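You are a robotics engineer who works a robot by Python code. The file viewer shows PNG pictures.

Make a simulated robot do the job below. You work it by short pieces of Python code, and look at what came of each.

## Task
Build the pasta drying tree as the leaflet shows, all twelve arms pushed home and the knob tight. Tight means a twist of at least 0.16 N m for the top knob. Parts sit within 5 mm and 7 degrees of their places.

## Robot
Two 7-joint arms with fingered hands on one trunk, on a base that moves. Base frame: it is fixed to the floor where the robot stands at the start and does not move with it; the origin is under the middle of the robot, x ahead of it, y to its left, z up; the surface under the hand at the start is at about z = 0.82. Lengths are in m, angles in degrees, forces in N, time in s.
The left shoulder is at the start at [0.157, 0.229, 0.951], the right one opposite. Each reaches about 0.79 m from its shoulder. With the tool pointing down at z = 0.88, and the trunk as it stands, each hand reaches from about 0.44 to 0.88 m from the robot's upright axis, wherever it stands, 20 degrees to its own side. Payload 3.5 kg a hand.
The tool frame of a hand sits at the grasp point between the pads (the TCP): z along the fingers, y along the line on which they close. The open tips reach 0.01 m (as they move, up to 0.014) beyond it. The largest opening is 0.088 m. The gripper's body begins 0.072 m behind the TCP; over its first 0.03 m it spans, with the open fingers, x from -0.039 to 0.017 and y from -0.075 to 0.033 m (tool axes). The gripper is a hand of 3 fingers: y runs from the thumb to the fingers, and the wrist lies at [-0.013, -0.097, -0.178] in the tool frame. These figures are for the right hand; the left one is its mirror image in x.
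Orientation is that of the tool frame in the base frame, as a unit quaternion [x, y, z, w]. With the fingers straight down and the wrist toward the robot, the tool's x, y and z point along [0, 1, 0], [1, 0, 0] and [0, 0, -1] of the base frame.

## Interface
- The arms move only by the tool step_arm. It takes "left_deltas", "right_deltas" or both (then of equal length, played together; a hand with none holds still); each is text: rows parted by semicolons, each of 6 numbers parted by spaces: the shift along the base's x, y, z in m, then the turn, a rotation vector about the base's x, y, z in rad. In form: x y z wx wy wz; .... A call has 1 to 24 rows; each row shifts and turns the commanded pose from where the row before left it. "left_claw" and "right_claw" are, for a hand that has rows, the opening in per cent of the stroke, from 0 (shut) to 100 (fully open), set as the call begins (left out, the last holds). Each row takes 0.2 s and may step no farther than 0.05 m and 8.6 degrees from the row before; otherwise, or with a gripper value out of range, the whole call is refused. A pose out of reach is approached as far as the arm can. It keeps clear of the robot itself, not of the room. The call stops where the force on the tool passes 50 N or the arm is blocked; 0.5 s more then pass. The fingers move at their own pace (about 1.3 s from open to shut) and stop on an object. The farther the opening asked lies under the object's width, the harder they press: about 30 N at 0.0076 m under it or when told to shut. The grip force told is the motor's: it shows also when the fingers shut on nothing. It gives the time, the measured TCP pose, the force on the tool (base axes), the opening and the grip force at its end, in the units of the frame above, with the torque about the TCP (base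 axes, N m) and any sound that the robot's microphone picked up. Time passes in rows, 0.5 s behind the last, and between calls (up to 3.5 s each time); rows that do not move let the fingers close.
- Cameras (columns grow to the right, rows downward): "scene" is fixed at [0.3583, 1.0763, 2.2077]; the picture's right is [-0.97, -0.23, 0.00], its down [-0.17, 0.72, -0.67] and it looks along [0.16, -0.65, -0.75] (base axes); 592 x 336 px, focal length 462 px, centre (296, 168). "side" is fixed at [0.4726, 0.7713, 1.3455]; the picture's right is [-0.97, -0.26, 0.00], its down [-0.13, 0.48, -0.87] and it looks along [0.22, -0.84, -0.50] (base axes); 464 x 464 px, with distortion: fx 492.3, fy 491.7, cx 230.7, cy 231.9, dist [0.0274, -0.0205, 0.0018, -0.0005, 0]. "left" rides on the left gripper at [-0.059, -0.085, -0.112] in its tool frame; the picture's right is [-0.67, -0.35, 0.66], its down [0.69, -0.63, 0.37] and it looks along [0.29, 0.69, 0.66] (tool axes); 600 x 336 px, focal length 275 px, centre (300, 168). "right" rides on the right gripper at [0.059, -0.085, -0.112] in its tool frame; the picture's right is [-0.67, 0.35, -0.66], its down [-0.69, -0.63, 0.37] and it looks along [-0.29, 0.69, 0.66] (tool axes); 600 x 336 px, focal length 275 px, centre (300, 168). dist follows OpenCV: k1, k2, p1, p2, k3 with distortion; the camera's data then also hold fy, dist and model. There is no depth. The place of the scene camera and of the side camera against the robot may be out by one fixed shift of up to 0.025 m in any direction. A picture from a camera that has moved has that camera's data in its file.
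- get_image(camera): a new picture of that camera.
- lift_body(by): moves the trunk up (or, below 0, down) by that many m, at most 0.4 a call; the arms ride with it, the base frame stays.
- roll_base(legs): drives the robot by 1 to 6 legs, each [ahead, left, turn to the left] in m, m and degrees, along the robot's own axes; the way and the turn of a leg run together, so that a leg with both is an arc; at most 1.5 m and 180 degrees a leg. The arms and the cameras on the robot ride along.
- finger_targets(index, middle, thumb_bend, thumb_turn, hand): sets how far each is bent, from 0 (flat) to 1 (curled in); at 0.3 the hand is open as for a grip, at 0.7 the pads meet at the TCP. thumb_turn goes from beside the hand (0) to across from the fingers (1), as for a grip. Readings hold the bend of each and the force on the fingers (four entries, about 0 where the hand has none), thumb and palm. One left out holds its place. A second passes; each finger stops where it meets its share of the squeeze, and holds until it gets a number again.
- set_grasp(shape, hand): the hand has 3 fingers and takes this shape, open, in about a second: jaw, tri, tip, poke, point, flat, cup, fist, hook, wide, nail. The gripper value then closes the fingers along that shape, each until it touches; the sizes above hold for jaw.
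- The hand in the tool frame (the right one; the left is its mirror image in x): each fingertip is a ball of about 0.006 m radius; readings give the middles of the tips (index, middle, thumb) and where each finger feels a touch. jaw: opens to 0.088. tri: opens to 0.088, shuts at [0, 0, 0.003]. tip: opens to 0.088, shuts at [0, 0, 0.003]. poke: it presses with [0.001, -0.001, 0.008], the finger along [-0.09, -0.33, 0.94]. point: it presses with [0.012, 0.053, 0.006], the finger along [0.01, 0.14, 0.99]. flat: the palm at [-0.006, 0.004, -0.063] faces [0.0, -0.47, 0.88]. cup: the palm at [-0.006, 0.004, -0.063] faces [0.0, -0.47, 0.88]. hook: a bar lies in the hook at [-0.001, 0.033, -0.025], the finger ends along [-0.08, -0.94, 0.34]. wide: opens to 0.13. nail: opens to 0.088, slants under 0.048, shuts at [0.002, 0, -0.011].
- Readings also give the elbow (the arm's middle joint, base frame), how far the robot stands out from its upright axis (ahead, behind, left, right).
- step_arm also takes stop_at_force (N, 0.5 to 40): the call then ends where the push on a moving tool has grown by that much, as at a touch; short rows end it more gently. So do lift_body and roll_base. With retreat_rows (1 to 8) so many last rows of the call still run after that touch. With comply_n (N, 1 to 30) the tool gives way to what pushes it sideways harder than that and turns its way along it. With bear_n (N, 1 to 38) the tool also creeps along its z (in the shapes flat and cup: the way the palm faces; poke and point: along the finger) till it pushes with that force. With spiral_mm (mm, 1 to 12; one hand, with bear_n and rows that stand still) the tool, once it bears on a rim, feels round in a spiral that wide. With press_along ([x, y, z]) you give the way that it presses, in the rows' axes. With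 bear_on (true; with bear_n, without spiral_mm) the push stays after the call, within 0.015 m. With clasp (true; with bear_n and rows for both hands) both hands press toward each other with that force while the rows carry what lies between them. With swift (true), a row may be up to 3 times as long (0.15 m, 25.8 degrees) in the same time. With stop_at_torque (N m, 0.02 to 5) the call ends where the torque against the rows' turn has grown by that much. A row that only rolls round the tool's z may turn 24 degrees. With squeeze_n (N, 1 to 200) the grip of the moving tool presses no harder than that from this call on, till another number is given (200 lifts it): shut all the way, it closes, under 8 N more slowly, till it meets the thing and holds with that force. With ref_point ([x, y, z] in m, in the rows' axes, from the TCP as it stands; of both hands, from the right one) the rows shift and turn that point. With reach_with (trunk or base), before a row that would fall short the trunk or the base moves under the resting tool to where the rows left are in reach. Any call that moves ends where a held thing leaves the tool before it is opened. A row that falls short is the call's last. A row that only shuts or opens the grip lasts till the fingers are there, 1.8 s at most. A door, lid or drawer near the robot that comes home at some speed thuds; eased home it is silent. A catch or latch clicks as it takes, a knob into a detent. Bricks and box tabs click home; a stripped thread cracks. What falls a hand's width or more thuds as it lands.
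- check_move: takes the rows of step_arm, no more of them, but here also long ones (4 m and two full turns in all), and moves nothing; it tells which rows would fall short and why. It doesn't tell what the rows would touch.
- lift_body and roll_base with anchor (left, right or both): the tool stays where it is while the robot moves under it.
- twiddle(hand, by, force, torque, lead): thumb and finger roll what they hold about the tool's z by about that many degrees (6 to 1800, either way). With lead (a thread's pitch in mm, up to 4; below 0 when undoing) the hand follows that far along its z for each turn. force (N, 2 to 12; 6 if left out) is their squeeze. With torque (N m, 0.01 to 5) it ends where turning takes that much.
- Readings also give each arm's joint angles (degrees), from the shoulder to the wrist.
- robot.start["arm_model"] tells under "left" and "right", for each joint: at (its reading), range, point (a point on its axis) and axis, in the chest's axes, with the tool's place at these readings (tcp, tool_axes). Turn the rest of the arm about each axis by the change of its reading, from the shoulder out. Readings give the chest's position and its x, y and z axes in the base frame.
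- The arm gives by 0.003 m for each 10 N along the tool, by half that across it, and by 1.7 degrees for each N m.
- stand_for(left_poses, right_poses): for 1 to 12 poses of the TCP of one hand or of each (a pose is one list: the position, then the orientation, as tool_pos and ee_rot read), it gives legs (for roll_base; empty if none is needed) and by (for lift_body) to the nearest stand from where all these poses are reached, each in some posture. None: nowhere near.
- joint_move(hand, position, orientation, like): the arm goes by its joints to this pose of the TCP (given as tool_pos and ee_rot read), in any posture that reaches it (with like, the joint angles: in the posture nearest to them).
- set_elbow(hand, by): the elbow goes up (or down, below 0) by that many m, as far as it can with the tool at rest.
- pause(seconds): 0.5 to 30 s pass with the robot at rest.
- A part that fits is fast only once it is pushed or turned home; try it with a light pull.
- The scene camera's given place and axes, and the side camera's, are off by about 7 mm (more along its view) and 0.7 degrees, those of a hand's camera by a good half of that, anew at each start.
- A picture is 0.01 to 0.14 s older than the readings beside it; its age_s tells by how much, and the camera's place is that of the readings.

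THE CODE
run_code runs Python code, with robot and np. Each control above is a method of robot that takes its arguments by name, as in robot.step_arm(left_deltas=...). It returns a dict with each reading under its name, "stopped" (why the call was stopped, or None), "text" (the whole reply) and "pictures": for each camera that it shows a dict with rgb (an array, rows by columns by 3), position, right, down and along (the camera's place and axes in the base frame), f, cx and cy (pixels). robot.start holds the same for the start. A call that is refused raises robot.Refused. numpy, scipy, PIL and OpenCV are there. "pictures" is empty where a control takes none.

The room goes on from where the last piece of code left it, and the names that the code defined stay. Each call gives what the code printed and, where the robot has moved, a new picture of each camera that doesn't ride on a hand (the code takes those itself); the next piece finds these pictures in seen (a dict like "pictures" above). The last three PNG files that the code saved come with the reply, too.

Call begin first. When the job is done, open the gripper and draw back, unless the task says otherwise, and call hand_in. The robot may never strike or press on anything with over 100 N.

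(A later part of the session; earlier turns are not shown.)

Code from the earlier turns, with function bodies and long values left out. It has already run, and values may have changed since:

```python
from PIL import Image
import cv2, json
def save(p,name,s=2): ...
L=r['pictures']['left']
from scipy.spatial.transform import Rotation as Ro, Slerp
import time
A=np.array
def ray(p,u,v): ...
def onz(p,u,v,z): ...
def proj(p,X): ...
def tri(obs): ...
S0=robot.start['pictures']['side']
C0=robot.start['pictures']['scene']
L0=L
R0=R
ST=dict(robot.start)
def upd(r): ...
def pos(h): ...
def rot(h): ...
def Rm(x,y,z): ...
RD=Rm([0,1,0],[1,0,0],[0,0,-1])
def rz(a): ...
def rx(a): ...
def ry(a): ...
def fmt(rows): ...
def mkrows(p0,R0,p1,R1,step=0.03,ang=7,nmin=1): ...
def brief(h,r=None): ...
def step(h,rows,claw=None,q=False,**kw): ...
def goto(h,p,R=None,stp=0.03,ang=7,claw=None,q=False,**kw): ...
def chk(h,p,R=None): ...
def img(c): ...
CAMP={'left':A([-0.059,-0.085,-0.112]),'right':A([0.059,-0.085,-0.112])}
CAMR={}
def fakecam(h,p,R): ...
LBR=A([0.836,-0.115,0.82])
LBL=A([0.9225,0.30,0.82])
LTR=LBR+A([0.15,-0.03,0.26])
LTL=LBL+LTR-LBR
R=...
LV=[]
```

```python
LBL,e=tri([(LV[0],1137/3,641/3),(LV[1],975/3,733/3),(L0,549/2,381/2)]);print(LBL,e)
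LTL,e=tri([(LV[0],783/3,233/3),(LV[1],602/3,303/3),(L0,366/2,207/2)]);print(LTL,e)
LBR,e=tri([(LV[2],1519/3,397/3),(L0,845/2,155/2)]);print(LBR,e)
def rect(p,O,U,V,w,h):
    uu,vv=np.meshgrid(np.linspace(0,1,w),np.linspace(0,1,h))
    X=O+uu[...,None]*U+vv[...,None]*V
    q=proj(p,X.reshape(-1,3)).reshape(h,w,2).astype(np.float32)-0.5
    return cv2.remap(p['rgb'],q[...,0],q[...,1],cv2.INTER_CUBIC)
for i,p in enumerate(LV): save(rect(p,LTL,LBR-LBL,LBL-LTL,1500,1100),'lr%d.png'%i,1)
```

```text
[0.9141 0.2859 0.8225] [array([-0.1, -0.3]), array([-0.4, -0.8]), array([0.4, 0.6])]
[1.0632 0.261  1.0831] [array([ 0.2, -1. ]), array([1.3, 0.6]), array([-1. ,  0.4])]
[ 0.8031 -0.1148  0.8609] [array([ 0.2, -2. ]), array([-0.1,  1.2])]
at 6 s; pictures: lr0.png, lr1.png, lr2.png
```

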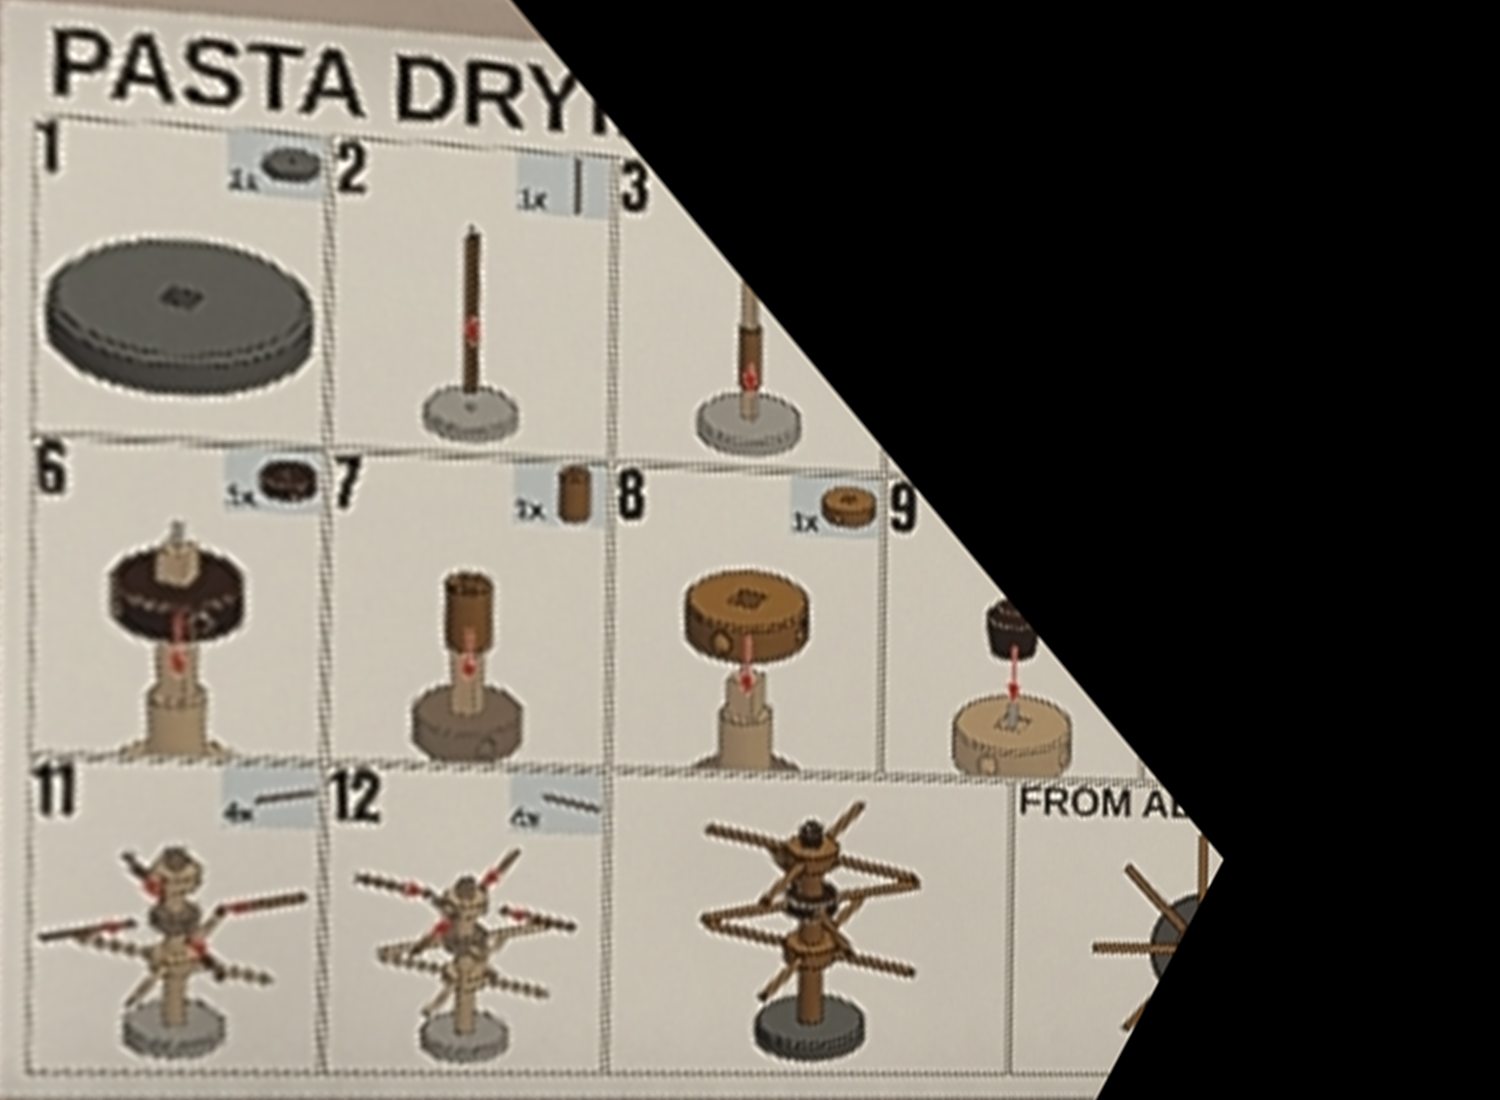

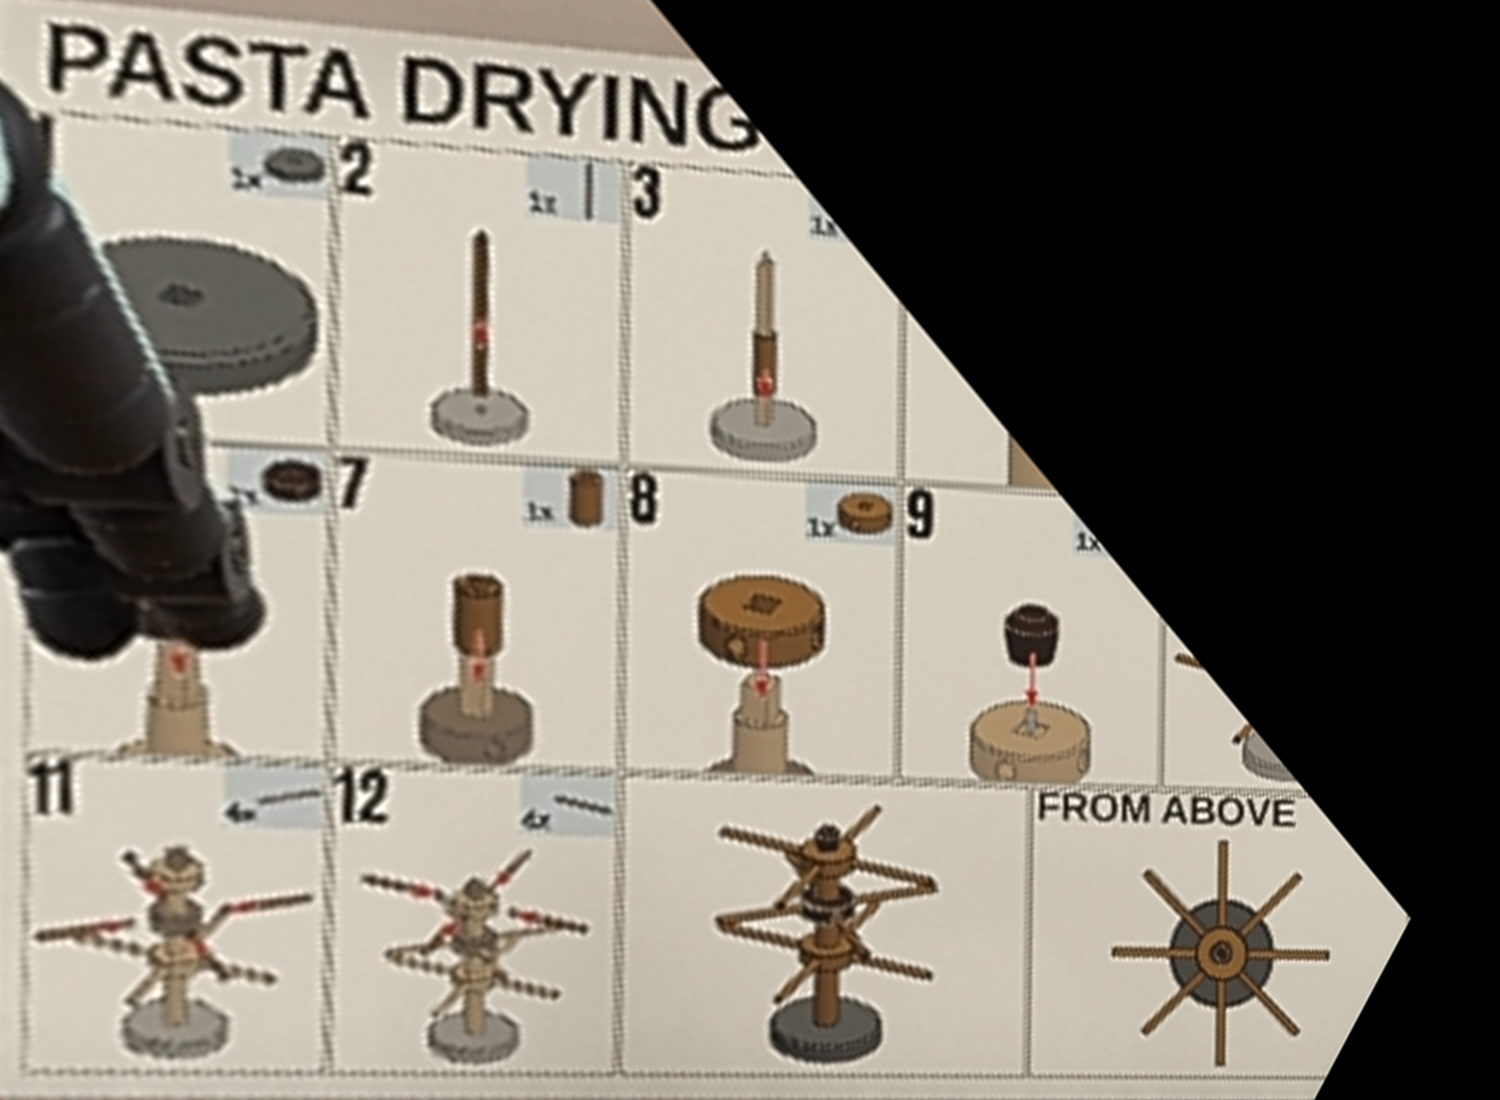

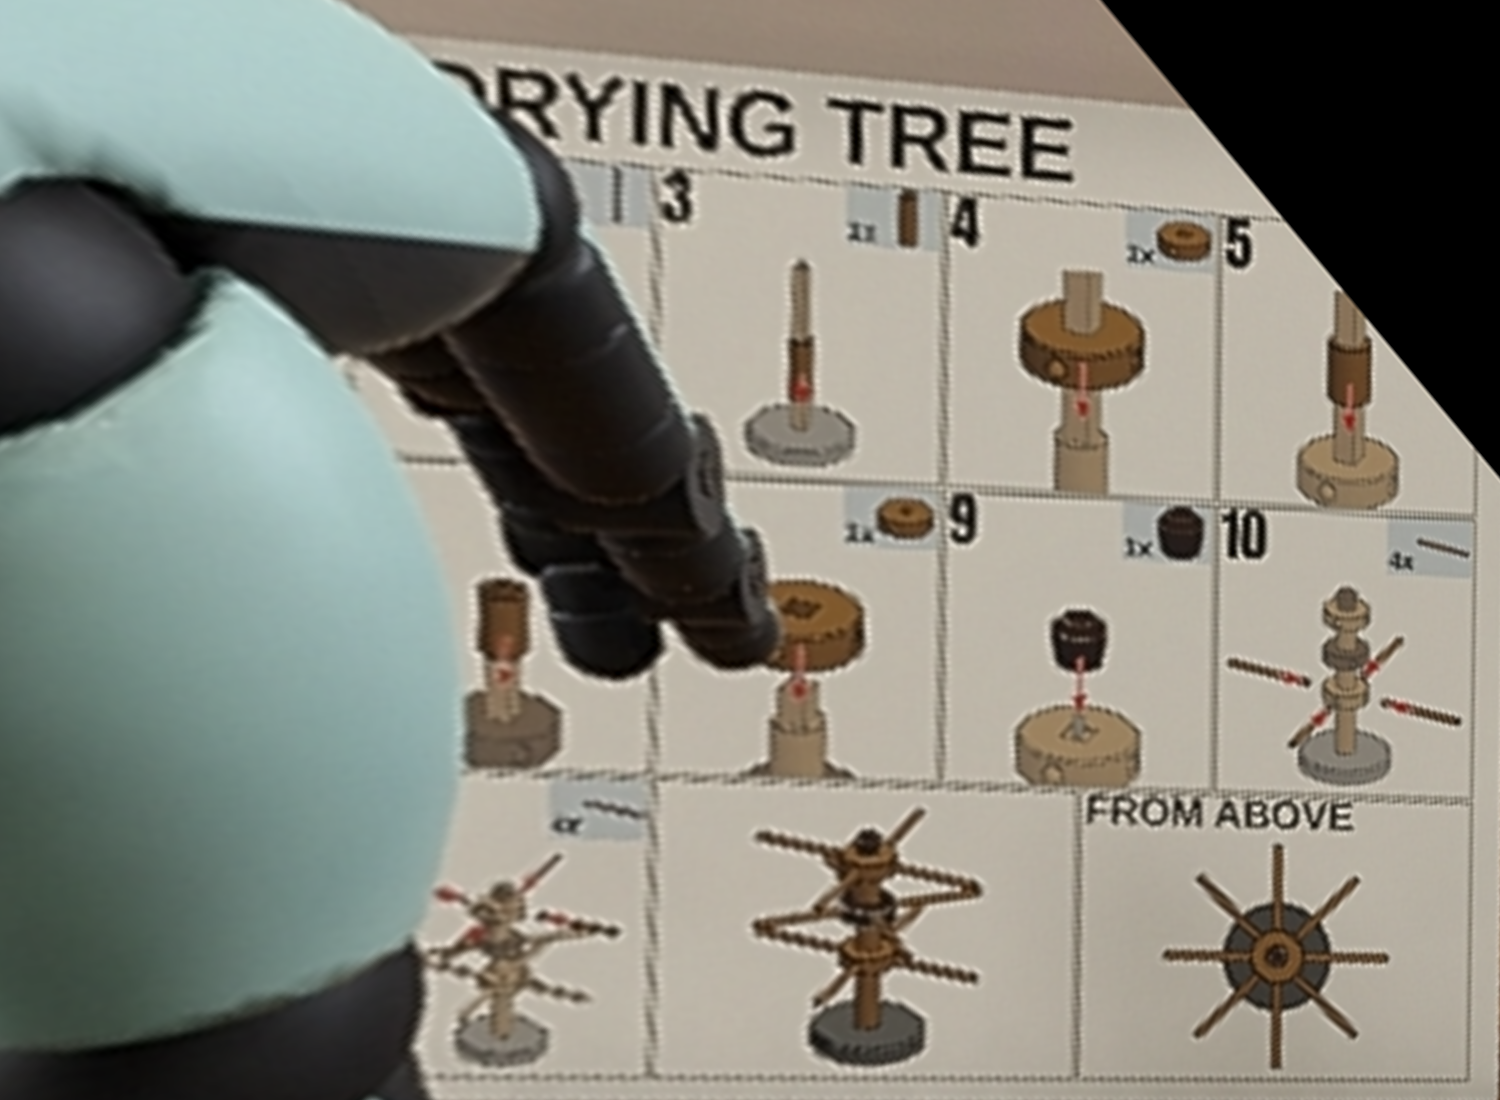

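```python
print('sill',tri([(S0,487/3,345/3),(C0,706/3,262/3)]), tri([(S0,530/3,352/3),(C0,740/3,272/3)]))
for n,(u,v) in dict(FL=(805,940),BL=(380,755),FR=(1119,325),BR=(800,241)).items(): print(n,onz(C0,u/3,v/3,0.82))
def viewpose(h,T,R,dist,px=None):
    if px is None: px=(170,150) if h=='right' else (430,150)
    c=fakecam(h,[0,0,0],R); d=ray(c,*px)
    return A(T)-d*dist-c['position']
plan=[]
for T,yaw,tx,ty,d in [((0.72,-0.3,0.84),0,0,0,0.36),((0.72,-0.3,0.84),35,0,0,0.34),((0.72,-0.3,0.84),70,0,0,0.34),((0.72,-0.3,0.84),-30,0,0,0.34),
   ((0.8,-0.3,0.84),0,0,-15,0.36),((0.72,-0.48,0.84),0,0,0,0.34),((0.72,-0.5,0.84),-30,0,0,0.34),((0.72,-0.5,0.84),30,0,0,0.34),((0.58,-0.45,0.84),40,0,10,0.32),((0.6,-0.25,0.84),70,0,0,0.32),((0.88,0.02,0.95),0,0,-20,0.36),((0.88,0.02,0.95),25,0,-10,0.36)]:
    R=rz(yaw)*ry(ty)*rx(tx)*RD; p=viewpose('right',T,R,d); plan.append((p,R))
    print(p,yaw,chk('right',p,R).split('\n')[0])
```

```text
sill (array([ 0.9703, -0.39  ,  0.9709]), [array([-2. ,  0.1]), array([ 1.2, -0.1])]) (array([ 0.9199, -0.3748,  0.9734]), [array([-0.,  0.]), array([-0., -0.])])
FL [0.5892 0.4861 0.82  ]
BL [1.1283 0.3848 0.82  ]
FR [ 0.391  -0.5679  0.82  ]
BR [ 0.9192 -0.6536  0.82  ]
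[ 0.6189 -0.3834  1.0348] 0 every row is in reach
[ 0.6927 -0.4193  1.0177] 35 right hand would fall short: row 6 (row 6: joint 2, 5 at its end (1 is at the shoulder); short by 0.03 m and 4.0 degrees; another posture of the arm reaches the last pose; with reach_with the robot looks for a place from which the rows are in reach)
[ 0.7661 -0.4134  1.0177] 70 right hand would fall short: row 6, 7, 8, 9 (row 6: joint 2, 5 at its end (1 is at the shoulder); short by 0.015 m and 3.0 degrees; no clear posture reaches the last pose from here; it does with the base 0.2 m ahead and 0.0 to the left; with reach_with the robot looks for a place from which the rows are in reach)
[ 0.6003 -0.3257  1.0177] -30 every row is in reach
[ 0.6519 -0.3834  1.002 ] 0 every row is in reach
[ 0.6292 -0.5621  1.0177] 0 every row is in reach
[ 0.6003 -0.5257  1.0177] -30 every row is in reach
[ 0.6824 -0.6165  1.0177] 30 right hand would fall short: row 6, 7, 8 (row 6: joint 5 at its end (1 is at the shoulder); short by 0.03 m and 2.0 degrees; no clear posture reaches the last pose from here; it does with the base 0.141 m ahead and -0.141 to the left; with reach_with the robot looks for a place from which the rows are in reach)
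[ 0.5925 -0.5448  1.0122] 40 right hand would fall short: row 6 (row 6: joint 5 at its end (1 is at the shoulder); short by 0.031 m and 5.0 degrees; the last pose is in reach with the trunk moved by 0.05 m; with reach_with the robot looks for a place from which the rows are in reach)
[ 0.6483 -0.3532  1.0007] 70 right hand would fall short: row 9 (row 9: joint 2, 5 at its end (1 is at the shoulder); short by 0.017 m and 5.0 degrees; another posture of the arm reaches the last pose; with reach_with the robot looks for a place from which the rows are in reach)
[ 0.7184 -0.0634  1.0985] 0 right hand would fall short: row 6, 7, 8, 9 (row 6: joint 2 at its end (1 is at the shoulder); short by 0.013 m and 1.0 degrees; the last pose is in reach with the trunk moved by 0.05 m; with reach_with the robot looks for a place from which the rows are in reach)
[ 0.7944 -0.112   1.1243] 25 right hand would fall short: row 6, 7, 8, 9, 10 (row 6: joint 2 at its end (1 is at the shoulder); short by 0.022 m and 1.0 degrees; no clear posture reaches the last pose from here; it does with the base 0.1 m ahead and 0.0 to the left; it does with the tool turned by [13.0, -27.0, 0.0] degrees about the base axes; with reach_with the robot looks for a place from which the rows are in reach)
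at 6 s; pictures: scene, side
```

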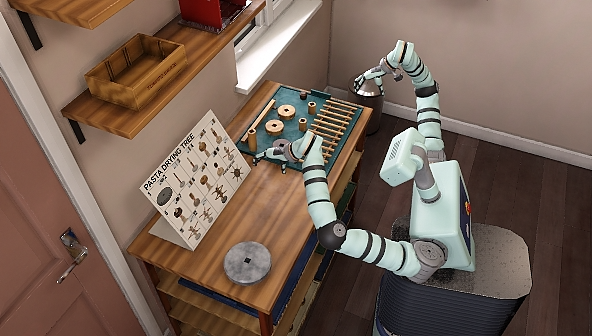

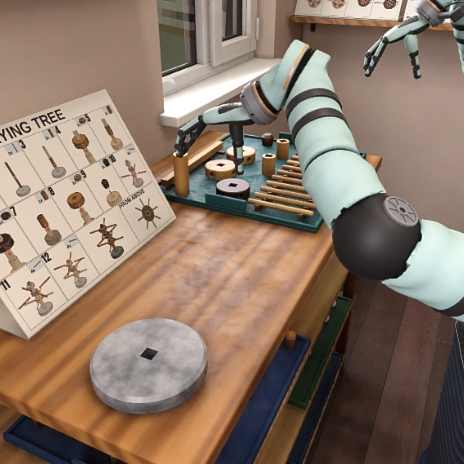

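```python
goto('left',(0.58,0.2,1.03),RD)
CH=[(ST['trunk travel left (down, up)'],ST['chest position'],ST['chest axes'])]
for i in range(2):
    r=upd(robot.lift_body(by=0.1)); CH.append((ST['trunk travel left (down, up)'],ST['chest position'],ST['chest axes']))
print(r['text'])
for c in CH: print(c)
AM=robot.start['arm_model']
def rodr(a,t):
    K=A([[0,-a[2],a[1]],[a[2],0,-a[0]],[-a[1],a[0],0]]);return np.eye(3)+np.sin(t)*K+(1-np.cos(t))*K@K
def chest(): return A(ST['chest position'],float),A(ST['chest axes'],float).T
def fk(h,q,ch=None,full=False):
    m=AM[h];cp,cR=ch or chest()
    Rr=cR.copy();t=cp.copy();P=[];Z=[]
    for i in range(7):
        a=A(m['axis'][i]);a=a/np.linalg.norm(a);pt=A(m['point'][i])
        P.append(Rr@pt+t);Z.append(Rr@a)
        Q=rodr(a,np.radians(q[i]-m['at'][i]))
        t=t+Rr@(pt-Q@pt);Rr=Rr@Q
    p=Rr@A(m['tcp'])+t;Rt=Rr@A(m['tool_axes']).T
    return (p,Rt,A(P),A(Z)) if full else (p,Rt)
for h in('left','right'):
    p,Rt=fk(h,ST[h+'_joint angles']);print(p,pos(h),(Ro.from_matrix(Rt)*rot(h).inv()).as_rotvec(degrees=True))
```

```text
left t=8 pos [0.5795 0.1996 1.0321] rot [ 0.708  0.706 -0.002  0.004] F [0.0, 0.2, -0.1] T [0.0, 0.04, -0.01] open 0.0878 grip 0.1 | left joints allow a turn about the tool's z of: [80.0, -70.0]
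clock: 11.2
left_tool_pos: [0.5827, 0.1985, 1.2289]
left_ee_rot: [0.708, 0.707, -0.002, -0.002]
left_wrist_force: [-0.4, 0.0, -0.3]
left_wrist_torque: [-0.01, 0.0, 0.01]
left_opening: 0.0878
left_grasp_force: 0.0
left_shape: jaw
left_bend: [0.3, 0.3, 0.3, 0.97]
left_finger forces: [0.0, 0.0, 0.0, 0.0, 0.1, 0.0]
left_fingertips: [[-0.0046, 0.0485, 0.0029], [0.0091, 0.0501, 0.0029], [0.0001, -0.0504, 0.0012]]
left_joint angles: [110.7, 64.0, -67.8, 84.7, 115.4, -102.7, 78.1]
left_elbow: [0.2945, 0.4006, 1.2982]
right_tool_pos: [0.4222, -0.3721, 1.2976]
right_ee_rot: [0.706, 0.708, 0.0, -0.002]
right_wrist_force: [-0.8, -0.1, -0.7]
right_wrist_torque: [0.0, -0.04, 0.02]
right_opening: 0.0879
right_grasp_force: 0.1
right_shape: jaw
right_bend: [0.3, 0.3, 0.3, 0.97]
right_finger forces: [0.0, 0.0, 0.0, 0.0, 0.0, 0.0]
right_fingertips: [[0.005, 0.0493, 0.0019], [-0.0085, 0.0496, 0.0028], [0.0001, -0.0496, 0.0012]]
right_joint angles: [18.9, 134.0, 13.0, 94.7, 150.8, -84.7, 43.3]
right_elbow: [0.0568, -0.4529, 1.3753]
trunk travel left (down, up): [-0.24, 0.215]
robot x, y, heading: [0.0008, 0.0037, -0.0]
stands out: [0.647, 0.23, 0.464, 0.527]
chest position: [0.0112, -0.0008, 1.1636]
chest axes: [[0.992, 0.0001, -0.1264], [0.0, 1.0, 0.0006], [0.1264, -0.0006, 0.992]]
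([-0.04, 0.415], [0.1049, -0.0004, 0.9353], [[0.9001, 0.0, -0.4357], [0.0001, 1.0, 0.0003], [0.4357, -0.0003, 0.9001]])
([-0.14, 0.315], [0.0516, -0.0012, 1.055], [[0.9651, 0.0001, -0.2619], [0.0, 1.0, 0.0006], [0.2619, -0.0006, 0.9651]])
([-0.24, 0.215], [0.0112, -0.0008, 1.1636], [[0.992, 0.0001, -0.1264], [0.0, 1.0, 0.0006], [0.1264, -0.0006, 0.992]])
[0.5786 0.1998 1.2321] [0.5827 0.1985 1.2289] [-0.0057 -0.2832 -0.0862]
[ 0.4171 -0.3715  1.3007] [ 0.4222 -0.3721  1.2976] [-0.0526 -0.3146 -0.1482]
at 11 s; pictures: scene, side
```

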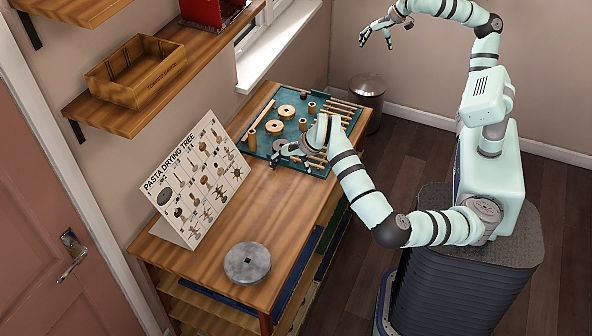

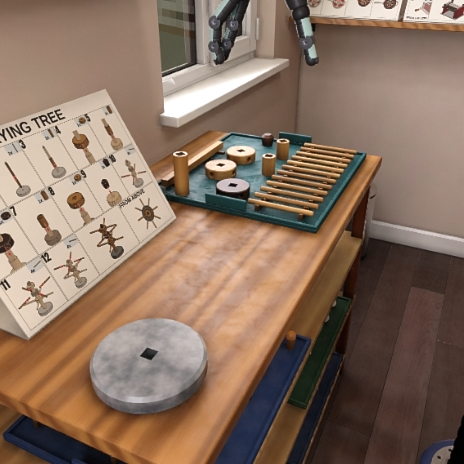

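```python
C1=seen['scene'];S1=seen['side']
def crop(p,box,s=4):
    im=Image.fromarray(p['rgb'] if isinstance(p,dict) else p).crop(box);return im.resize((im.width*s,im.height*s),Image.LANCZOS)
from PIL import ImageDraw
def overlay(p,polys,s=3,box=None,cols=None,pts=False):
    if box is None: box=(0,0,p['rgb'].shape[1],p['rgb'].shape[0])
    im=crop(p,box,s);d=ImageDraw.Draw(im)
    for i,P in enumerate(polys):
        q=(proj(p,P)-A(box[:2]))*s; c=(cols or ['red','lime','cyan','yellow','magenta','blue'])[i%(len(cols) if cols else 6)]
        if len(q)==1 or pts:
            for x,y in q: d.line([x-5,y,x+5,y],fill=c);d.line([x,y-5,x,y+5],fill=c)
        else: d.line([tuple(a) for a in q],fill=c,width=1)
    return im
def circ(c,r,n=(0,0,1),k=49):
    n=A(n,float);n/=np.linalg.norm(n);a=np.cross(n,[1,0,0] if abs(n[0])<.9 else [0,1,0]);a/=np.linalg.norm(a);b=np.cross(n,a)
    t=np.linspace(0,2*np.pi,k)[:,None];return A(c)+r*(np.cos(t)*a+np.sin(t)*b)
overlay(C1,[circ((0,0,0),0.25),circ((0,0,0.1),0.25),circ((0,0,0.2),0.25),A([[0.589,0.486,0],[0.391,-0.568,0],[0.391,-0.568,.82],[0.589,0.486,.82],[0.589,0.486,0]])],4,(250,100,592,336)).save('a.png')
LIM={h:A(AM[h]['range']) for h in AM}
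def ik(h,p,R,q0,ch=None,it=60,center=0.02):
    q=A(q0,float);lo,hi=LIM[h].T;Rt=R.as_matrix();p=A(p,float)
    for k in range(it):
        pp,RR,P,Z=fk(h,q,ch,True)
        e=np.r_[p-pp,0.25*Ro.from_matrix(Rt@RR.T).as_rotvec()]
        J=np.r_[np.cross(Z,pp-P).T,0.25*Z.T]
        if np.linalg.norm(e)<3e-4 and k>(8 if center else 0): break
        Jp=J.T@np.linalg.inv(J@J.T+1e-4*np.eye(6))
        g=-(np.exp(-(hi-q)/15)-np.exp(-(q-lo)/15))*center*10*(k<it-15)
        dq=Jp@e+(np.eye(7)-Jp@J)@g
        m=np.abs(dq).max()
        if m>0.4:dq*=0.4/m
        q=np.clip(q+np.degrees(dq),lo,hi)
    return q,np.linalg.norm(e),np.minimum(q-lo,hi-q).min()
def mkchest(level,bx=0,by=0,yaw=0):
    # level: trunk height above the lowest
    lv=[0.04,0.14,0.24];x=np.polyval(np.polyfit(lv,[0.1049,0.0516,0.0112],2),level);z=np.polyval(np.polyfit(lv,[0.9353,1.055,1.1636],2),level);a=np.polyval(np.polyfit(lv,[25.8,15.2,7.26],2),level)
    Rz=rz(yaw).as_matrix();return Rz@A([x,0,z])+A([bx,by,0]),Rz@ry(a).as_matrix()
rng=np.random.default_rng(0)
def iksols(h,p,R,ch=None,n=25):
    out=[]
    for i in range(n):
        lo,hi=LIM[h].T
        q,e,m=ik(h,p,R,rng.uniform(lo+20,hi-20),ch)
        if e<1e-3: out.append((m,q,fk(h,q,ch,True)[2][3]))
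    out.sort(key=lambda a:-a[0]);return out
t=time.time()
for m,q,el in iksols('right',(0.6,-0.35,0.86),rz(79)*RD,mkchest(0.2,0.15)): print(round(m),q.round(),el.round(2))
print(time.time()-t)
```

```text
48 [  25.   65.   -7.   96. -111.   99.   88.] [ 0.31 -0.5   1.  ]
48 [  26.   66.   -8.   96. -110.   98.   88.] [ 0.31 -0.5   1.  ]
47 [ 52.  89. -58.  97. -69.  65.  87.] [ 0.33 -0.52  1.13]
44 [  25.   59.   -1.   96. -120.  108.   84.] [ 0.32 -0.49  0.97]
35 [  25.   61.   -3.   96.  129. -105.  -28.] [ 0.32 -0.49  0.98]
30 [ 28.  74. -18.  96. 134. -87. -39.] [ 0.31 -0.52  1.04]
28 [  25.   50.    7.   96. -136.  122.   77.] [ 0.32 -0.46  0.94]
26 [  26.   49.    8.   96. -138.  124.   75.] [ 0.33 -0.46  0.94]
24 [  27.   40.   16.   96.  130. -140.   -9.] [ 0.34 -0.43  0.91]
17 [ 107.   88. -130.   97.  -35.   50.   69.] [ 0.37 -0.49  1.21]
17 [  29.   37.   19.   96.  133. -147.   -4.] [ 0.34 -0.41  0.9 ]
15 [  29.   36.   19.   96.  133. -149.   -3.] [ 0.34 -0.41  0.9 ]
14 [ 109.   87. -133.   97.  -32.   49.   68.] [ 0.37 -0.49  1.22]
13 [ 98.   2. 118.  98.  47. 151. -43.] [ 0.53 -0.17  1.1 ]
13 [ 110.   86. -134.   97.  -31.   49.   67.] [ 0.37 -0.49  1.22]
12 [ 98.   2. 118.  98.  47. 152. -43.] [ 0.53 -0.17  1.09]
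8 [ 113.   15.  139.   97.  -51. -114. -126.] [ 0.53 -0.21  1.19]
8 [  97.    2.  116.   98.   -1. -156.  -92.] [ 0.53 -0.17  1.09]
0 [ -55.  147.   18.   89. -148.  -54. -108.] [ 0.4  -0.43  1.25]
0.6562621593475342
at 11 s; pictures: a.png
```

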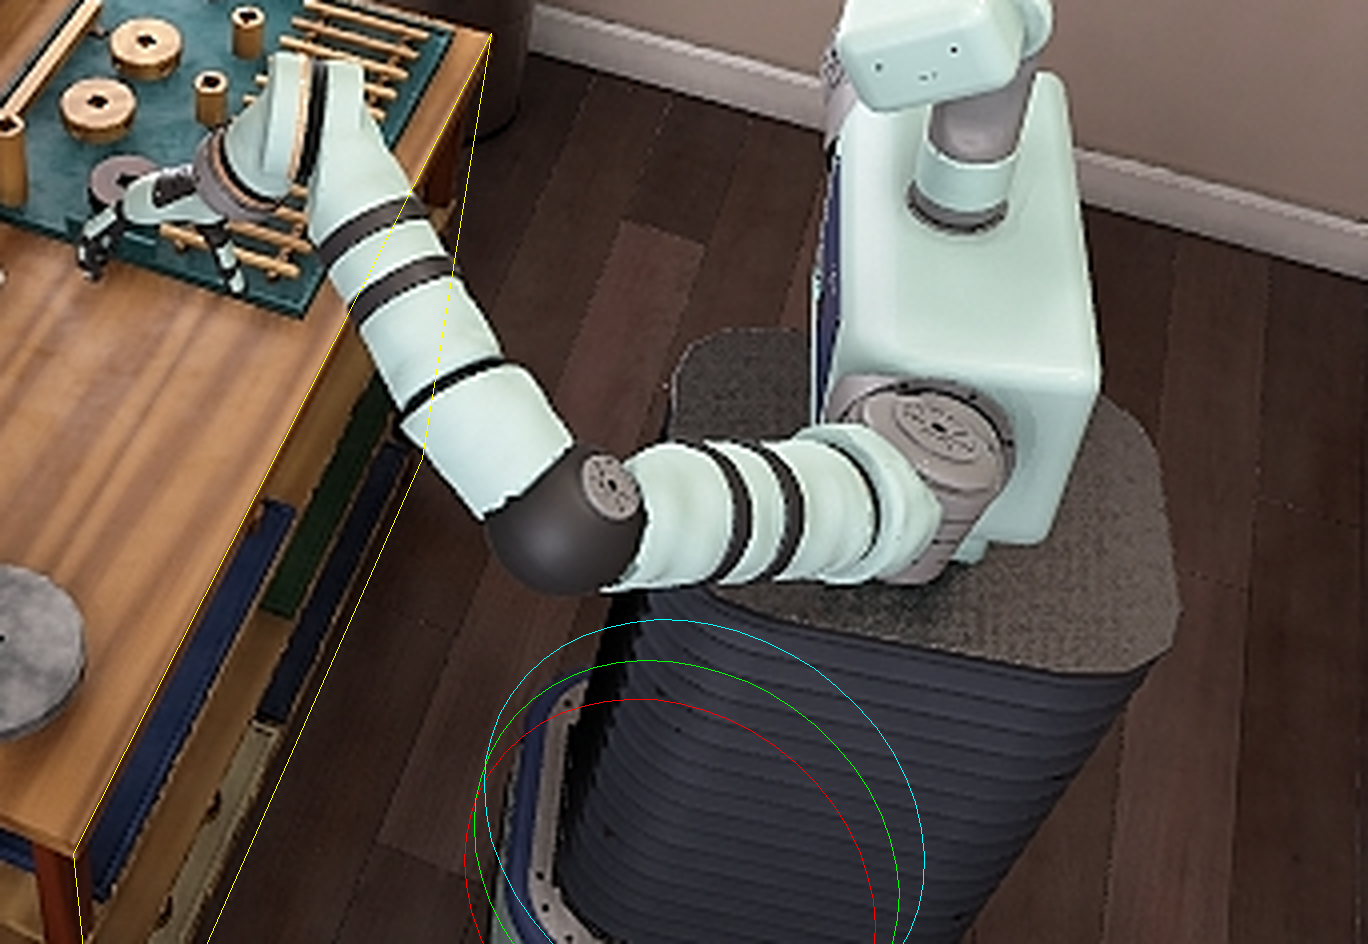

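```python
def best(h,p,R,ch,seeds):
    b=(-1,None)
    for s in seeds:
        q,e,m=ik(h,p,R,s,ch)
        if e<1e-3 and m>b[0]: b=(m,q)
    return b
sR=[[25,70,0,90,130,-100,0],[40,90,-20,80,110,-80,60],[20,60,10,90,100,-60,-40]]
def mir(q): q=A(q,float).copy();q[2]*=-1;return q
print(ST['left_joint angles'],ST['right_joint angles'])
keys={'post':((0.93,-0.2,0.85),RD),'rodN':((0.63,-0.08,0.85),rz(90)*RD),'rodF':((0.63,-0.45,0.85),rz(90)*RD),'rodN-':((0.63,-0.08,0.85),rz(-90)*RD),'rodF-':((0.63,-0.45,0.85),rz(-90)*RD),
'ins1':((0.66,0.08,0.95),RD),'ins3':((0.66,0.08,1.09),RD),'hub':((0.83,-0.3,0.84),rx(45)*RD),'hub-':((0.83,-0.3,0.84),rz(-30)*rx(45)*RD),'slideLo':((0.66,0.2,0.9),rx(45)*RD),'slideHi':((0.66,0.2,1.2),rx(45)*RD),'postV':((0.66,0.2,1.0),rx(90)*RD),'postVd':((0.66,0.2,1.0),rz(90)*rx(-90)*RD),'knob':((0.66,0.2,1.13),RD)}
print(list(keys))
for bu in(0.05,0.12,0.19):
  for lev in(0.1,0.2,0.3):
    ch=mkchest(lev,bu,0.08)
    print(bu,lev,[round(best('right',p,R,ch,sR)[0]) for p,R in keys.values()])
```

```text
[110.7, 64.0, -67.8, 84.7, 115.4, -102.7, 78.1] [18.9, 134.0, 13.0, 94.7, 150.8, -84.7, 43.3]
['post', 'rodN', 'rodF', 'rodN-', 'rodF-', 'ins1', 'ins3', 'hub', 'hub-', 'slideLo', 'slideHi', 'postV', 'postVd', 'knob']
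0.05 0.1 [-1, 34, -1, 0, 23, 44, 40, -1, 53, 50, 46, 45, 38, 25]
0.05 0.2 [-1, 49, -1, 2, 47, 50, 50, -1, -1, 42, 49, 43, 49, 30]
0.05 0.3 [-1, 27, -1, 15, -1, 41, 46, -1, -1, 31, 42, 40, 38, 23]
0.12 0.1 [23, 33, -1, -1, 16, 37, 36, 44, 64, 34, 47, 29, 25, 29]
0.12 0.2 [-1, 48, -1, 0, 37, 44, 44, -1, 51, 45, 52, 42, 38, 39]
0.12 0.3 [-1, 54, -1, 10, 47, 47, 52, -1, -1, 37, 48, 40, 41, 32]
0.19 0.1 [66, 21, -1, -1, 20, 24, 29, 41, 46, 21, 36, 15, 15, 26]
0.19 0.2 [37, 35, 18, -1, 29, 29, 35, 42, 66, 34, 36, 31, 27, 41]
0.19 0.3 [-1, 55, -1, 8, 41, 41, 36, -1, 44, 40, 38, 38, 42, 36]
at 11 s; pictures: none, as the robot has not moved
```

```python
TA=-10.7
U=rz(TA).apply([1,0,0]);V=rz(TA).apply([0,1,0]);Z=A([0,0,1.])
def W(u,v,z): return u*U+v*V+z*Z
def T(p): p=A(p);return np.stack([p@U,p@V,p[...,2]],-1)
RT=rz(TA)
def onplane(p,u,v,X0,n):
    d=ray(p,u,v);o=A(p['position']);return o+d*((A(X0)-o)@n)/(d@n)
for uw in(1.06,1.1):
    b=onplane(C0,185/3,335/3,W(uw,0,0),U);print(T(b),T(onz(C0,392/3,403/3,b[2])),T(onz(C0,797/3,5/3,b[2])))
print(T(LTL),T(LBL),T([0.97,-0.39,0.97]),T([0.92,-0.375,0.97]))
```

```text
[1.06   0.5567 1.4284] [0.848  0.5522 1.4284] [ 0.8356 -0.151   1.4284]
[1.1    0.5317 1.3941] [0.8787 0.527  1.3941] [ 0.8657 -0.2072  1.3941]
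[0.9963 0.4539 1.0831] [0.8452 0.4506 0.8225] [ 1.0255 -0.2031  0.97  ] [ 0.9736 -0.1977  0.97  ]
at 11 s; pictures: none, as the robot has not moved
```

```python
goto('left',(0.5,0.25,1.15),RD)
goto('right',(0.45,-0.33,1.15),RD)
r=upd(robot.lift_body(by=-0.04))
r=upd(robot.roll_base(legs=[[0,0,TA],[0.18,0,0]]));print(r['text'])
```

```text
left t=13 pos [0.4982 0.2509 1.151 ] rot [0.708 0.706 0.002 0.001] F [0.6, 0.0, 0.0] T [-0.04, 0.04, -0.02] open 0.0878 grip 0.0 | left joints allow a turn about the tool's z of: [90.0, -100.0]
right t=15 pos [ 0.4474 -0.3286  1.152 ] rot [ 0.707  0.707 -0.001  0.   ] F [-0.3, 0.0, 0.3] T [0.0, -0.02, -0.02] open 0.0877 grip 0.0 | right joints allow a turn about the tool's z of: [80.0, -50.0]
clock: 19.2
left_tool_pos: [0.7168, 0.1193, 1.1119]
left_ee_rot: [0.771, 0.637, 0.0, 0.001]
left_wrist_force: [-0.2, -0.2, 1.1]
left_wrist_torque: [-0.01, 0.0, 0.0]
left_opening: 0.0878
left_grasp_force: 0.0
left_shape: jaw
left_bend: [0.3, 0.3, 0.3, 0.97]
left_finger forces: [0.1, 0.0, 0.1, 0.0, 0.1, 0.1]
left_fingertips: [[-0.0046, 0.0485, 0.0029], [0.0091, 0.0501, 0.0029], [0.0001, -0.0504, 0.0012]]
left_joint angles: [96.7, 86.3, -57.8, 118.0, 112.6, -98.0, 86.8]
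left_elbow: [0.4962, 0.4017, 1.2196]
right_tool_pos: [0.558, -0.4433, 1.1125]
right_ee_rot: [0.771, 0.637, 0.0, -0.001]
right_wrist_force: [-0.8, 0.0, -0.3]
right_wrist_torque: [0.02, 0.0, 0.02]
right_opening: 0.0877
right_grasp_force: 0.1
right_shape: jaw
right_bend: [0.3, 0.3, 0.3, 0.97]
right_finger forces: [0.1, 0.0, 0.0, 0.0, 0.0, 0.0]
right_fingertips: [[0.005, 0.0493, 0.0019], [-0.0085, 0.0496, 0.0028], [0.0001, -0.0496, 0.0012]]
right_joint angles: [18.6, 131.2, 3.8, 119.2, 124.9, -58.8, 55.2]
right_elbow: [0.1782, -0.5087, 1.317]
trunk travel left (down, up): [-0.2, 0.254]
robot x, y, heading: [0.1797, -0.0353, -10.8]
stands out: [0.562, 0.247, 0.551, 0.543]
chest position: [0.2034, -0.039, 1.1224]
chest axes: [[0.9673, -0.1849, -0.1738], [0.1878, 0.9822, 0.0001], [0.1706, -0.0328, 0.9848]]
at 19 s; pictures: scene, side
```

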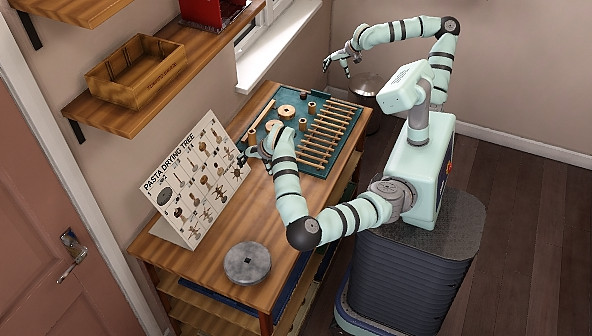

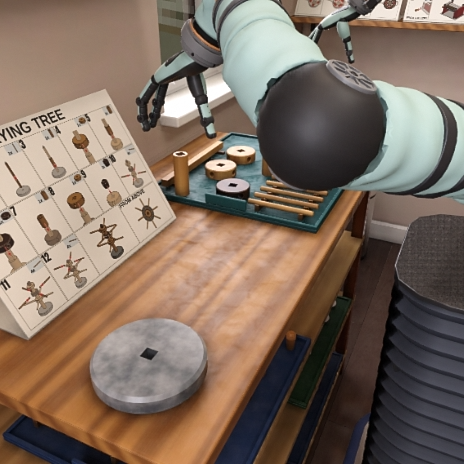

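```python
G=RT.inv()
def pos(h): return G.apply(A(ST[h+'_tool_pos'],float))
def rot(h): return G*Ro.from_quat(ST[h+'_ee_rot'])
def frc(h): return G.apply(A(ST[h+'_wrist_force'],float))
def trq(h): return G.apply(A(ST[h+'_wrist_torque'],float))
def fmt(rows): return '; '.join(' '.join('%.6f'%v for v in np.r_[RT.apply(r[:3]),RT.apply(r[3:])]) for r in np.array(rows,float))
def chest(): return G.apply(A(ST['chest position'],float)),G.as_matrix()@A(ST['chest axes'],float).T
def ypr(R): return (R*RD.inv()).as_euler('ZYX',degrees=True).round(1)
def brief(h,r=None):
    s='%s t=%.0f pos %s ypr %s F %s T %s open %.4f grip %.1f q %s'%(h,ST['clock'],pos(h),ypr(rot(h)),frc(h).round(1),trq(h).round(2),ST[h+'_opening'],ST[h+'_grasp_force'],[int(a) for a in ST[h+'_joint angles']])
    if ST.get('stopped'): s+=' STOPPED: '+str(ST['stopped'])
    if r is not None:
        ex=[l for l in r['text'].split('\n') if not any(l.startswith(a) for a in('left_','right_','clock','trunk travel','robot x','stands out','chest ','left joints allow','right joints allow','stopped'))]
        if ex: s+=' | '+' / '.join(ex)
    print(s)
CORR={c:(Ro.identity(),np.zeros(3)) for c in('left','right','side','scene')}   # correction in camera frame
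def conv(raw,c):
    M=G.as_matrix()@np.stack([raw['right'],raw['down'],raw['along']],1);M=Ro.from_matrix(M).as_matrix();o=G.apply(raw['position'])
    dR,dt=CORR[c];o=o+M@dt;M=M@dR.as_matrix()
    p=dict(raw);p.update(position=o,right=M[:,0],down=M[:,1],along=M[:,2],raw=raw,cam=c);return p
def img(c):
    p=conv(robot.get_image(camera=c)['pictures'][c],c)
    p['tool']={h:(pos(h),rot(h)) for h in('left','right')};return p
RL=1
def chk(h,p,R=None,via=()):
    if R is None: R=rot(h)
    rows=[];p0,R0_=pos(h),rot(h)
    for pp,RR in list(via)+[(p,R)]:
        rows+=mkrows(p0,R0_,pp,RR,0.15,25);p0,R0_=A(pp,float),RR
    r=robot.check_move(**{h+'_deltas':fmt(rows)}); return r['text'].split('\n')[0]
goto('left',(0.6,0.38,1.1),RD)
plan=[]
for Tg,yaw,tx,ty,d in [((0.76,-0.36,0.84),0,0,0,0.33),((0.76,-0.36,0.84),-35,0,0,0.33),((0.88,-0.32,0.84),-20,0,0,0.32),((0.86,-0.32,0.84),20,0,0,0.33),((0.66,-0.33,0.84),35,0,5,0.31),((0.7,-0.25,0.84),70,0,0,0.33),
   ((0.76,-0.15,0.84),60,0,0,0.33),((0.8,-0.15,0.84),25,0,0,0.33),((0.82,-0.15,0.84),-10,0,0,0.33),((0.72,-0.15,0.84),-30,20,0,0.33),((0.9,0.12,0.93),-10,10,-15,0.36),((0.88,0.15,0.93),25,0,-10,0.36),((0.88,0.15,0.9),10,30,0,0.36)]:
    R=rz(yaw)*ry(ty)*rx(tx)*RD; p=viewpose('right',Tg,R,d)
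    print(p,yaw,chk('right',p,R,plan[-1:])); plan.append((p,R))
```

```text
left t=21 pos [0.6013 0.3776 1.1004] ypr [-0.3 -0.1 -0.2] F [-0.3 -0.1 -0.4] T [-0.    0.01  0.  ] open 0.0878 grip 0.1 q [84, 120, -57, 125, 119, -74, 55]
[ 0.6744 -0.4414  1.0092] 0 every row is in reach
[ 0.6432 -0.3776  1.0092] -35 every row is in reach
[ 0.7768 -0.3683  1.0007] -20 every row is in reach
[ 0.8074 -0.4258  1.0092] 20 every row is in reach
[ 0.6553 -0.431   0.9981] 35 every row is in reach
[ 0.7472 -0.3583  1.0092] 70 right hand would fall short: row 4 (row 4: joint 1, 5 at its end (1 is at the shoulder); short by 0.049 m and 15.0 degrees; another posture of the arm reaches the last pose; with reach_with the robot looks for a place from which the rows are in reach)
[ 0.7877 -0.2648  1.0092] 60 right hand would fall short: row 3, 4 (row 3: joint 1, 5 at its end (1 is at the shoulder); short by 0.029 m and 13.0 degrees; another posture of the arm reaches the last pose; with reach_with the robot looks for a place from which the rows are in reach)
[ 0.7568 -0.2599  1.0092] 25 right hand would fall short: row 3, 4 (row 3: joint 1, 2 at its end (1 is at the shoulder); short by 0.02 m and 6.0 degrees; another posture of the arm reaches the last pose; with reach_with the robot looks for a place from which the rows are in reach)
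[ 0.7215 -0.2153  1.0092] -10 every row is in reach
[ 0.5787 -0.2235  0.9712] -30 right hand would fall short: row 4 (row 4: joint 4 at its end (1 is at the shoulder); short by 0.008 m and 1.0 degrees; the last pose is in reach with the trunk moved by 0.05 m; with reach_with the robot looks for a place from which the rows are in reach)
[0.7385 0.0307 1.0752] -10 right hand would fall short: row 2, 4, 5 (row 2: joint 1, 4 at its end (1 is at the shoulder); short by 0.011 m and 2.0 degrees; another posture of the arm reaches the last pose; with reach_with the robot looks for a place from which the rows are in reach)
[0.7944 0.018  1.1043] 25 right hand would fall short: row 2, 3, 4, 5 (row 2: joint 2 at its end (1 is at the shoulder); short by 0.047 m and 2.0 degrees; another posture of the arm reaches the last pose; with reach_with the robot looks for a place from which the rows are in reach)
[ 0.8099 -0.0346  1.027 ] 10 right hand would fall short: row 2, 3, 4, 5 (row 2: joint 2 at its end (1 is at the shoulder); short by 0.047 m and 3.0 degrees; another posture of the arm reaches the last pose; with reach_with the robot looks for a place from which the rows are in reach)
at 21 s; pictures: scene, side
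```

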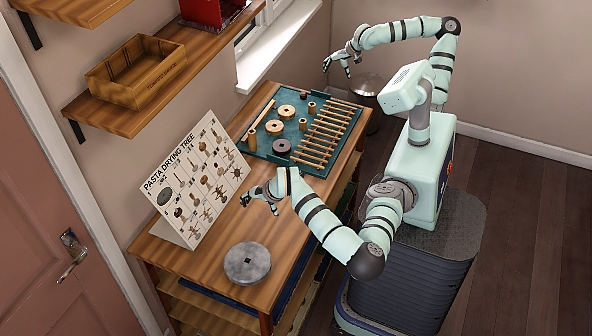

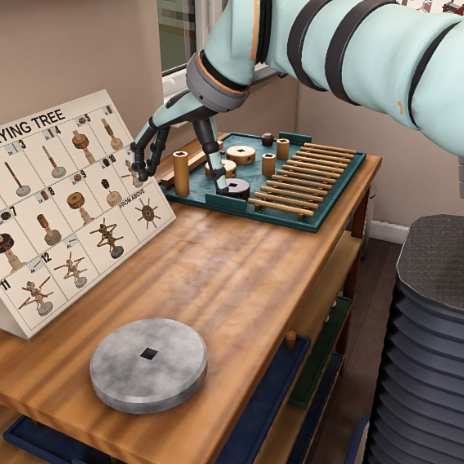

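```python
def showsols(h,p,R,n=40,top=12):
    last=[]
    for m,q,el in iksols(h,p,R,None,n):
        if any(np.abs(q-l).max()<15 for l in last): continue
        last.append(q);print(round(m),q.round(),el.round(2))
        if len(last)>=top:break
showsols('right',*plan[0]);print()
showsols('right',*plan[5]);print()
showsols('right',(0.63,-0.3,0.85),rz(90)*RD);print()
showsols('right',(0.66,0.1,1.0),RD)
```

```text
38 [ 24. 100.  -9. 106. 105. -68.  44.] [ 0.3  -0.53  1.17]
38 [ 24.  79.   9. 106. 101. -96.  50.] [ 0.33 -0.53  1.07]
37 [  29.   65.   16.  107.   99. -114.   53.] [ 0.35 -0.51  1.02]
36 [ 60. 108. -51. 108. 106. -57.  41.] [ 0.3  -0.52  1.21]
35 [ 111.  108. -105.  109.  104.  -55.   41.] [ 0.3  -0.52  1.22]
29 [-15. 118.  17. 103. 112. -46.  36.] [ 0.3  -0.5   1.25]
29 [113.   6. 107. 109.  83. 109.  53.] [ 0.55 -0.17  1.19]
27 [ 109.    4.  102.  109.  -20. -116.  -50.] [ 0.56 -0.17  1.16]
26 [  97.    3.   91.  109.   -2. -132.  -33.] [ 0.56 -0.18  1.11]
16 [ 87.   4.  80. 109.  79. 148.  47.] [ 0.55 -0.2   1.06]
15 [  86.    4.   79.  109.   22. -149.  -11.] [ 0.55 -0.2   1.05]
14 [  40.   42.   29.  107.  101. -150.   60.] [ 0.42 -0.43  0.95]

65 [ 72.  73. -44.  69. -94.  99.  91.] [ 0.45 -0.48  1.13]
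65 [ 93.  80. -82.  70. -68.  84.  89.] [ 0.44 -0.47  1.19]
47 [  63.   64.  -21.   68. -117.  114.   88.] [ 0.46 -0.46  1.09]
24 [ 114.   16.  117.   69.  -22. -140.  -72.] [ 0.56 -0.22  1.2 ]
23 [  66.   68.  -30.   69.  141. -108.  -21.] [ 0.45 -0.47  1.1 ]
16 [  61.   46.    9.   68.  132. -148.    4.] [ 0.49 -0.41  1.03]
15 [ 122.   74. -132.   69.  -34.   74.   75.] [ 0.45 -0.44  1.26]
13 [110.  14. 110.  70.  49. 151.  -7.] [ 0.56 -0.22  1.18]
10 [124.  25. 137.  69.  45. 116.  14.] [ 0.54 -0.24  1.25]
8 [ 84.  78. -68.  70. 156. -89. -37.] [ 0.44 -0.48  1.17]
6 [ 107.   13.  106.   70.    4. -158.  -54.] [ 0.56 -0.22  1.17]
3 [ 93.  80. -83.  70. 161. -84. -43.] [ 0.44 -0.47  1.19]

47 [  34.   65.  -21.   97. -106.   96.   85.] [ 0.37 -0.49  1.01]
45 [ 62.  83. -68.  99. -71.  66.  84.] [ 0.4  -0.51  1.12]
40 [  91.   84. -107.   99.  -50.   55.   75.] [ 0.42 -0.49  1.18]
39 [  30.   54.   -8.   97. -125.  113.   79.] [ 0.37 -0.47  0.96]
34 [  30.   44.    2.   97.  130. -129.  -18.] [ 0.38 -0.43  0.92]
34 [  32.   62.  -16.   97.  130. -101.  -34.] [ 0.37 -0.49  0.99]
29 [ 40.  73. -34.  98. 135. -84. -44.] [ 0.38 -0.51  1.05]
19 [103.  -4. 123.  99.  49. 143. -42.] [ 0.55 -0.14  1.11]
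17 [  31.   35.   10.   97.  134. -147.   -8.] [ 0.39 -0.4   0.9 ]
9 [ 85.  85. -99.  99. 155. -57. -72.] [ 0.41 -0.5   1.17]
6 [  97.   -7.  115.   99.    0. -158.  -94.] [ 0.54 -0.13  1.08]
5 [115.   8. 142.  98.  53. 113. -25.] [ 0.56 -0.17  1.18]

42 [ 114.   23.  -82.   95.  100. -103.  130.] [ 0.55 -0.2   1.21]
39 [ 101.   19.  -67.   95.   97. -122.  133.] [ 0.56 -0.2   1.15]
32 [ 138.   21. -109.   95. -111.   69.  -95.] [ 0.5  -0.16  1.32]
22 [  89.   12.  -52.   94.   94. -142.  135.] [ 0.56 -0.18  1.08]
21 [ 115.   23.  -83.   95. -143.  102. -113.] [ 0.55 -0.2   1.22]
19 [ 151.   14. -125.   94.  116.  -50.  115.] [ 0.45 -0.11  1.35]
6 [  87.   10.  -50.   94.  158.  145. -160.] [ 0.55 -0.18  1.07]
1 [ 65. -22. -19.  93.  89. 160. 143.] [ 0.45 -0.07  0.96]
1 [  65.  -22.  -19.   93.   49. -159.  103.] [ 0.45 -0.07  0.96]
at 21 s; pictures: none, as the robot has not moved
```

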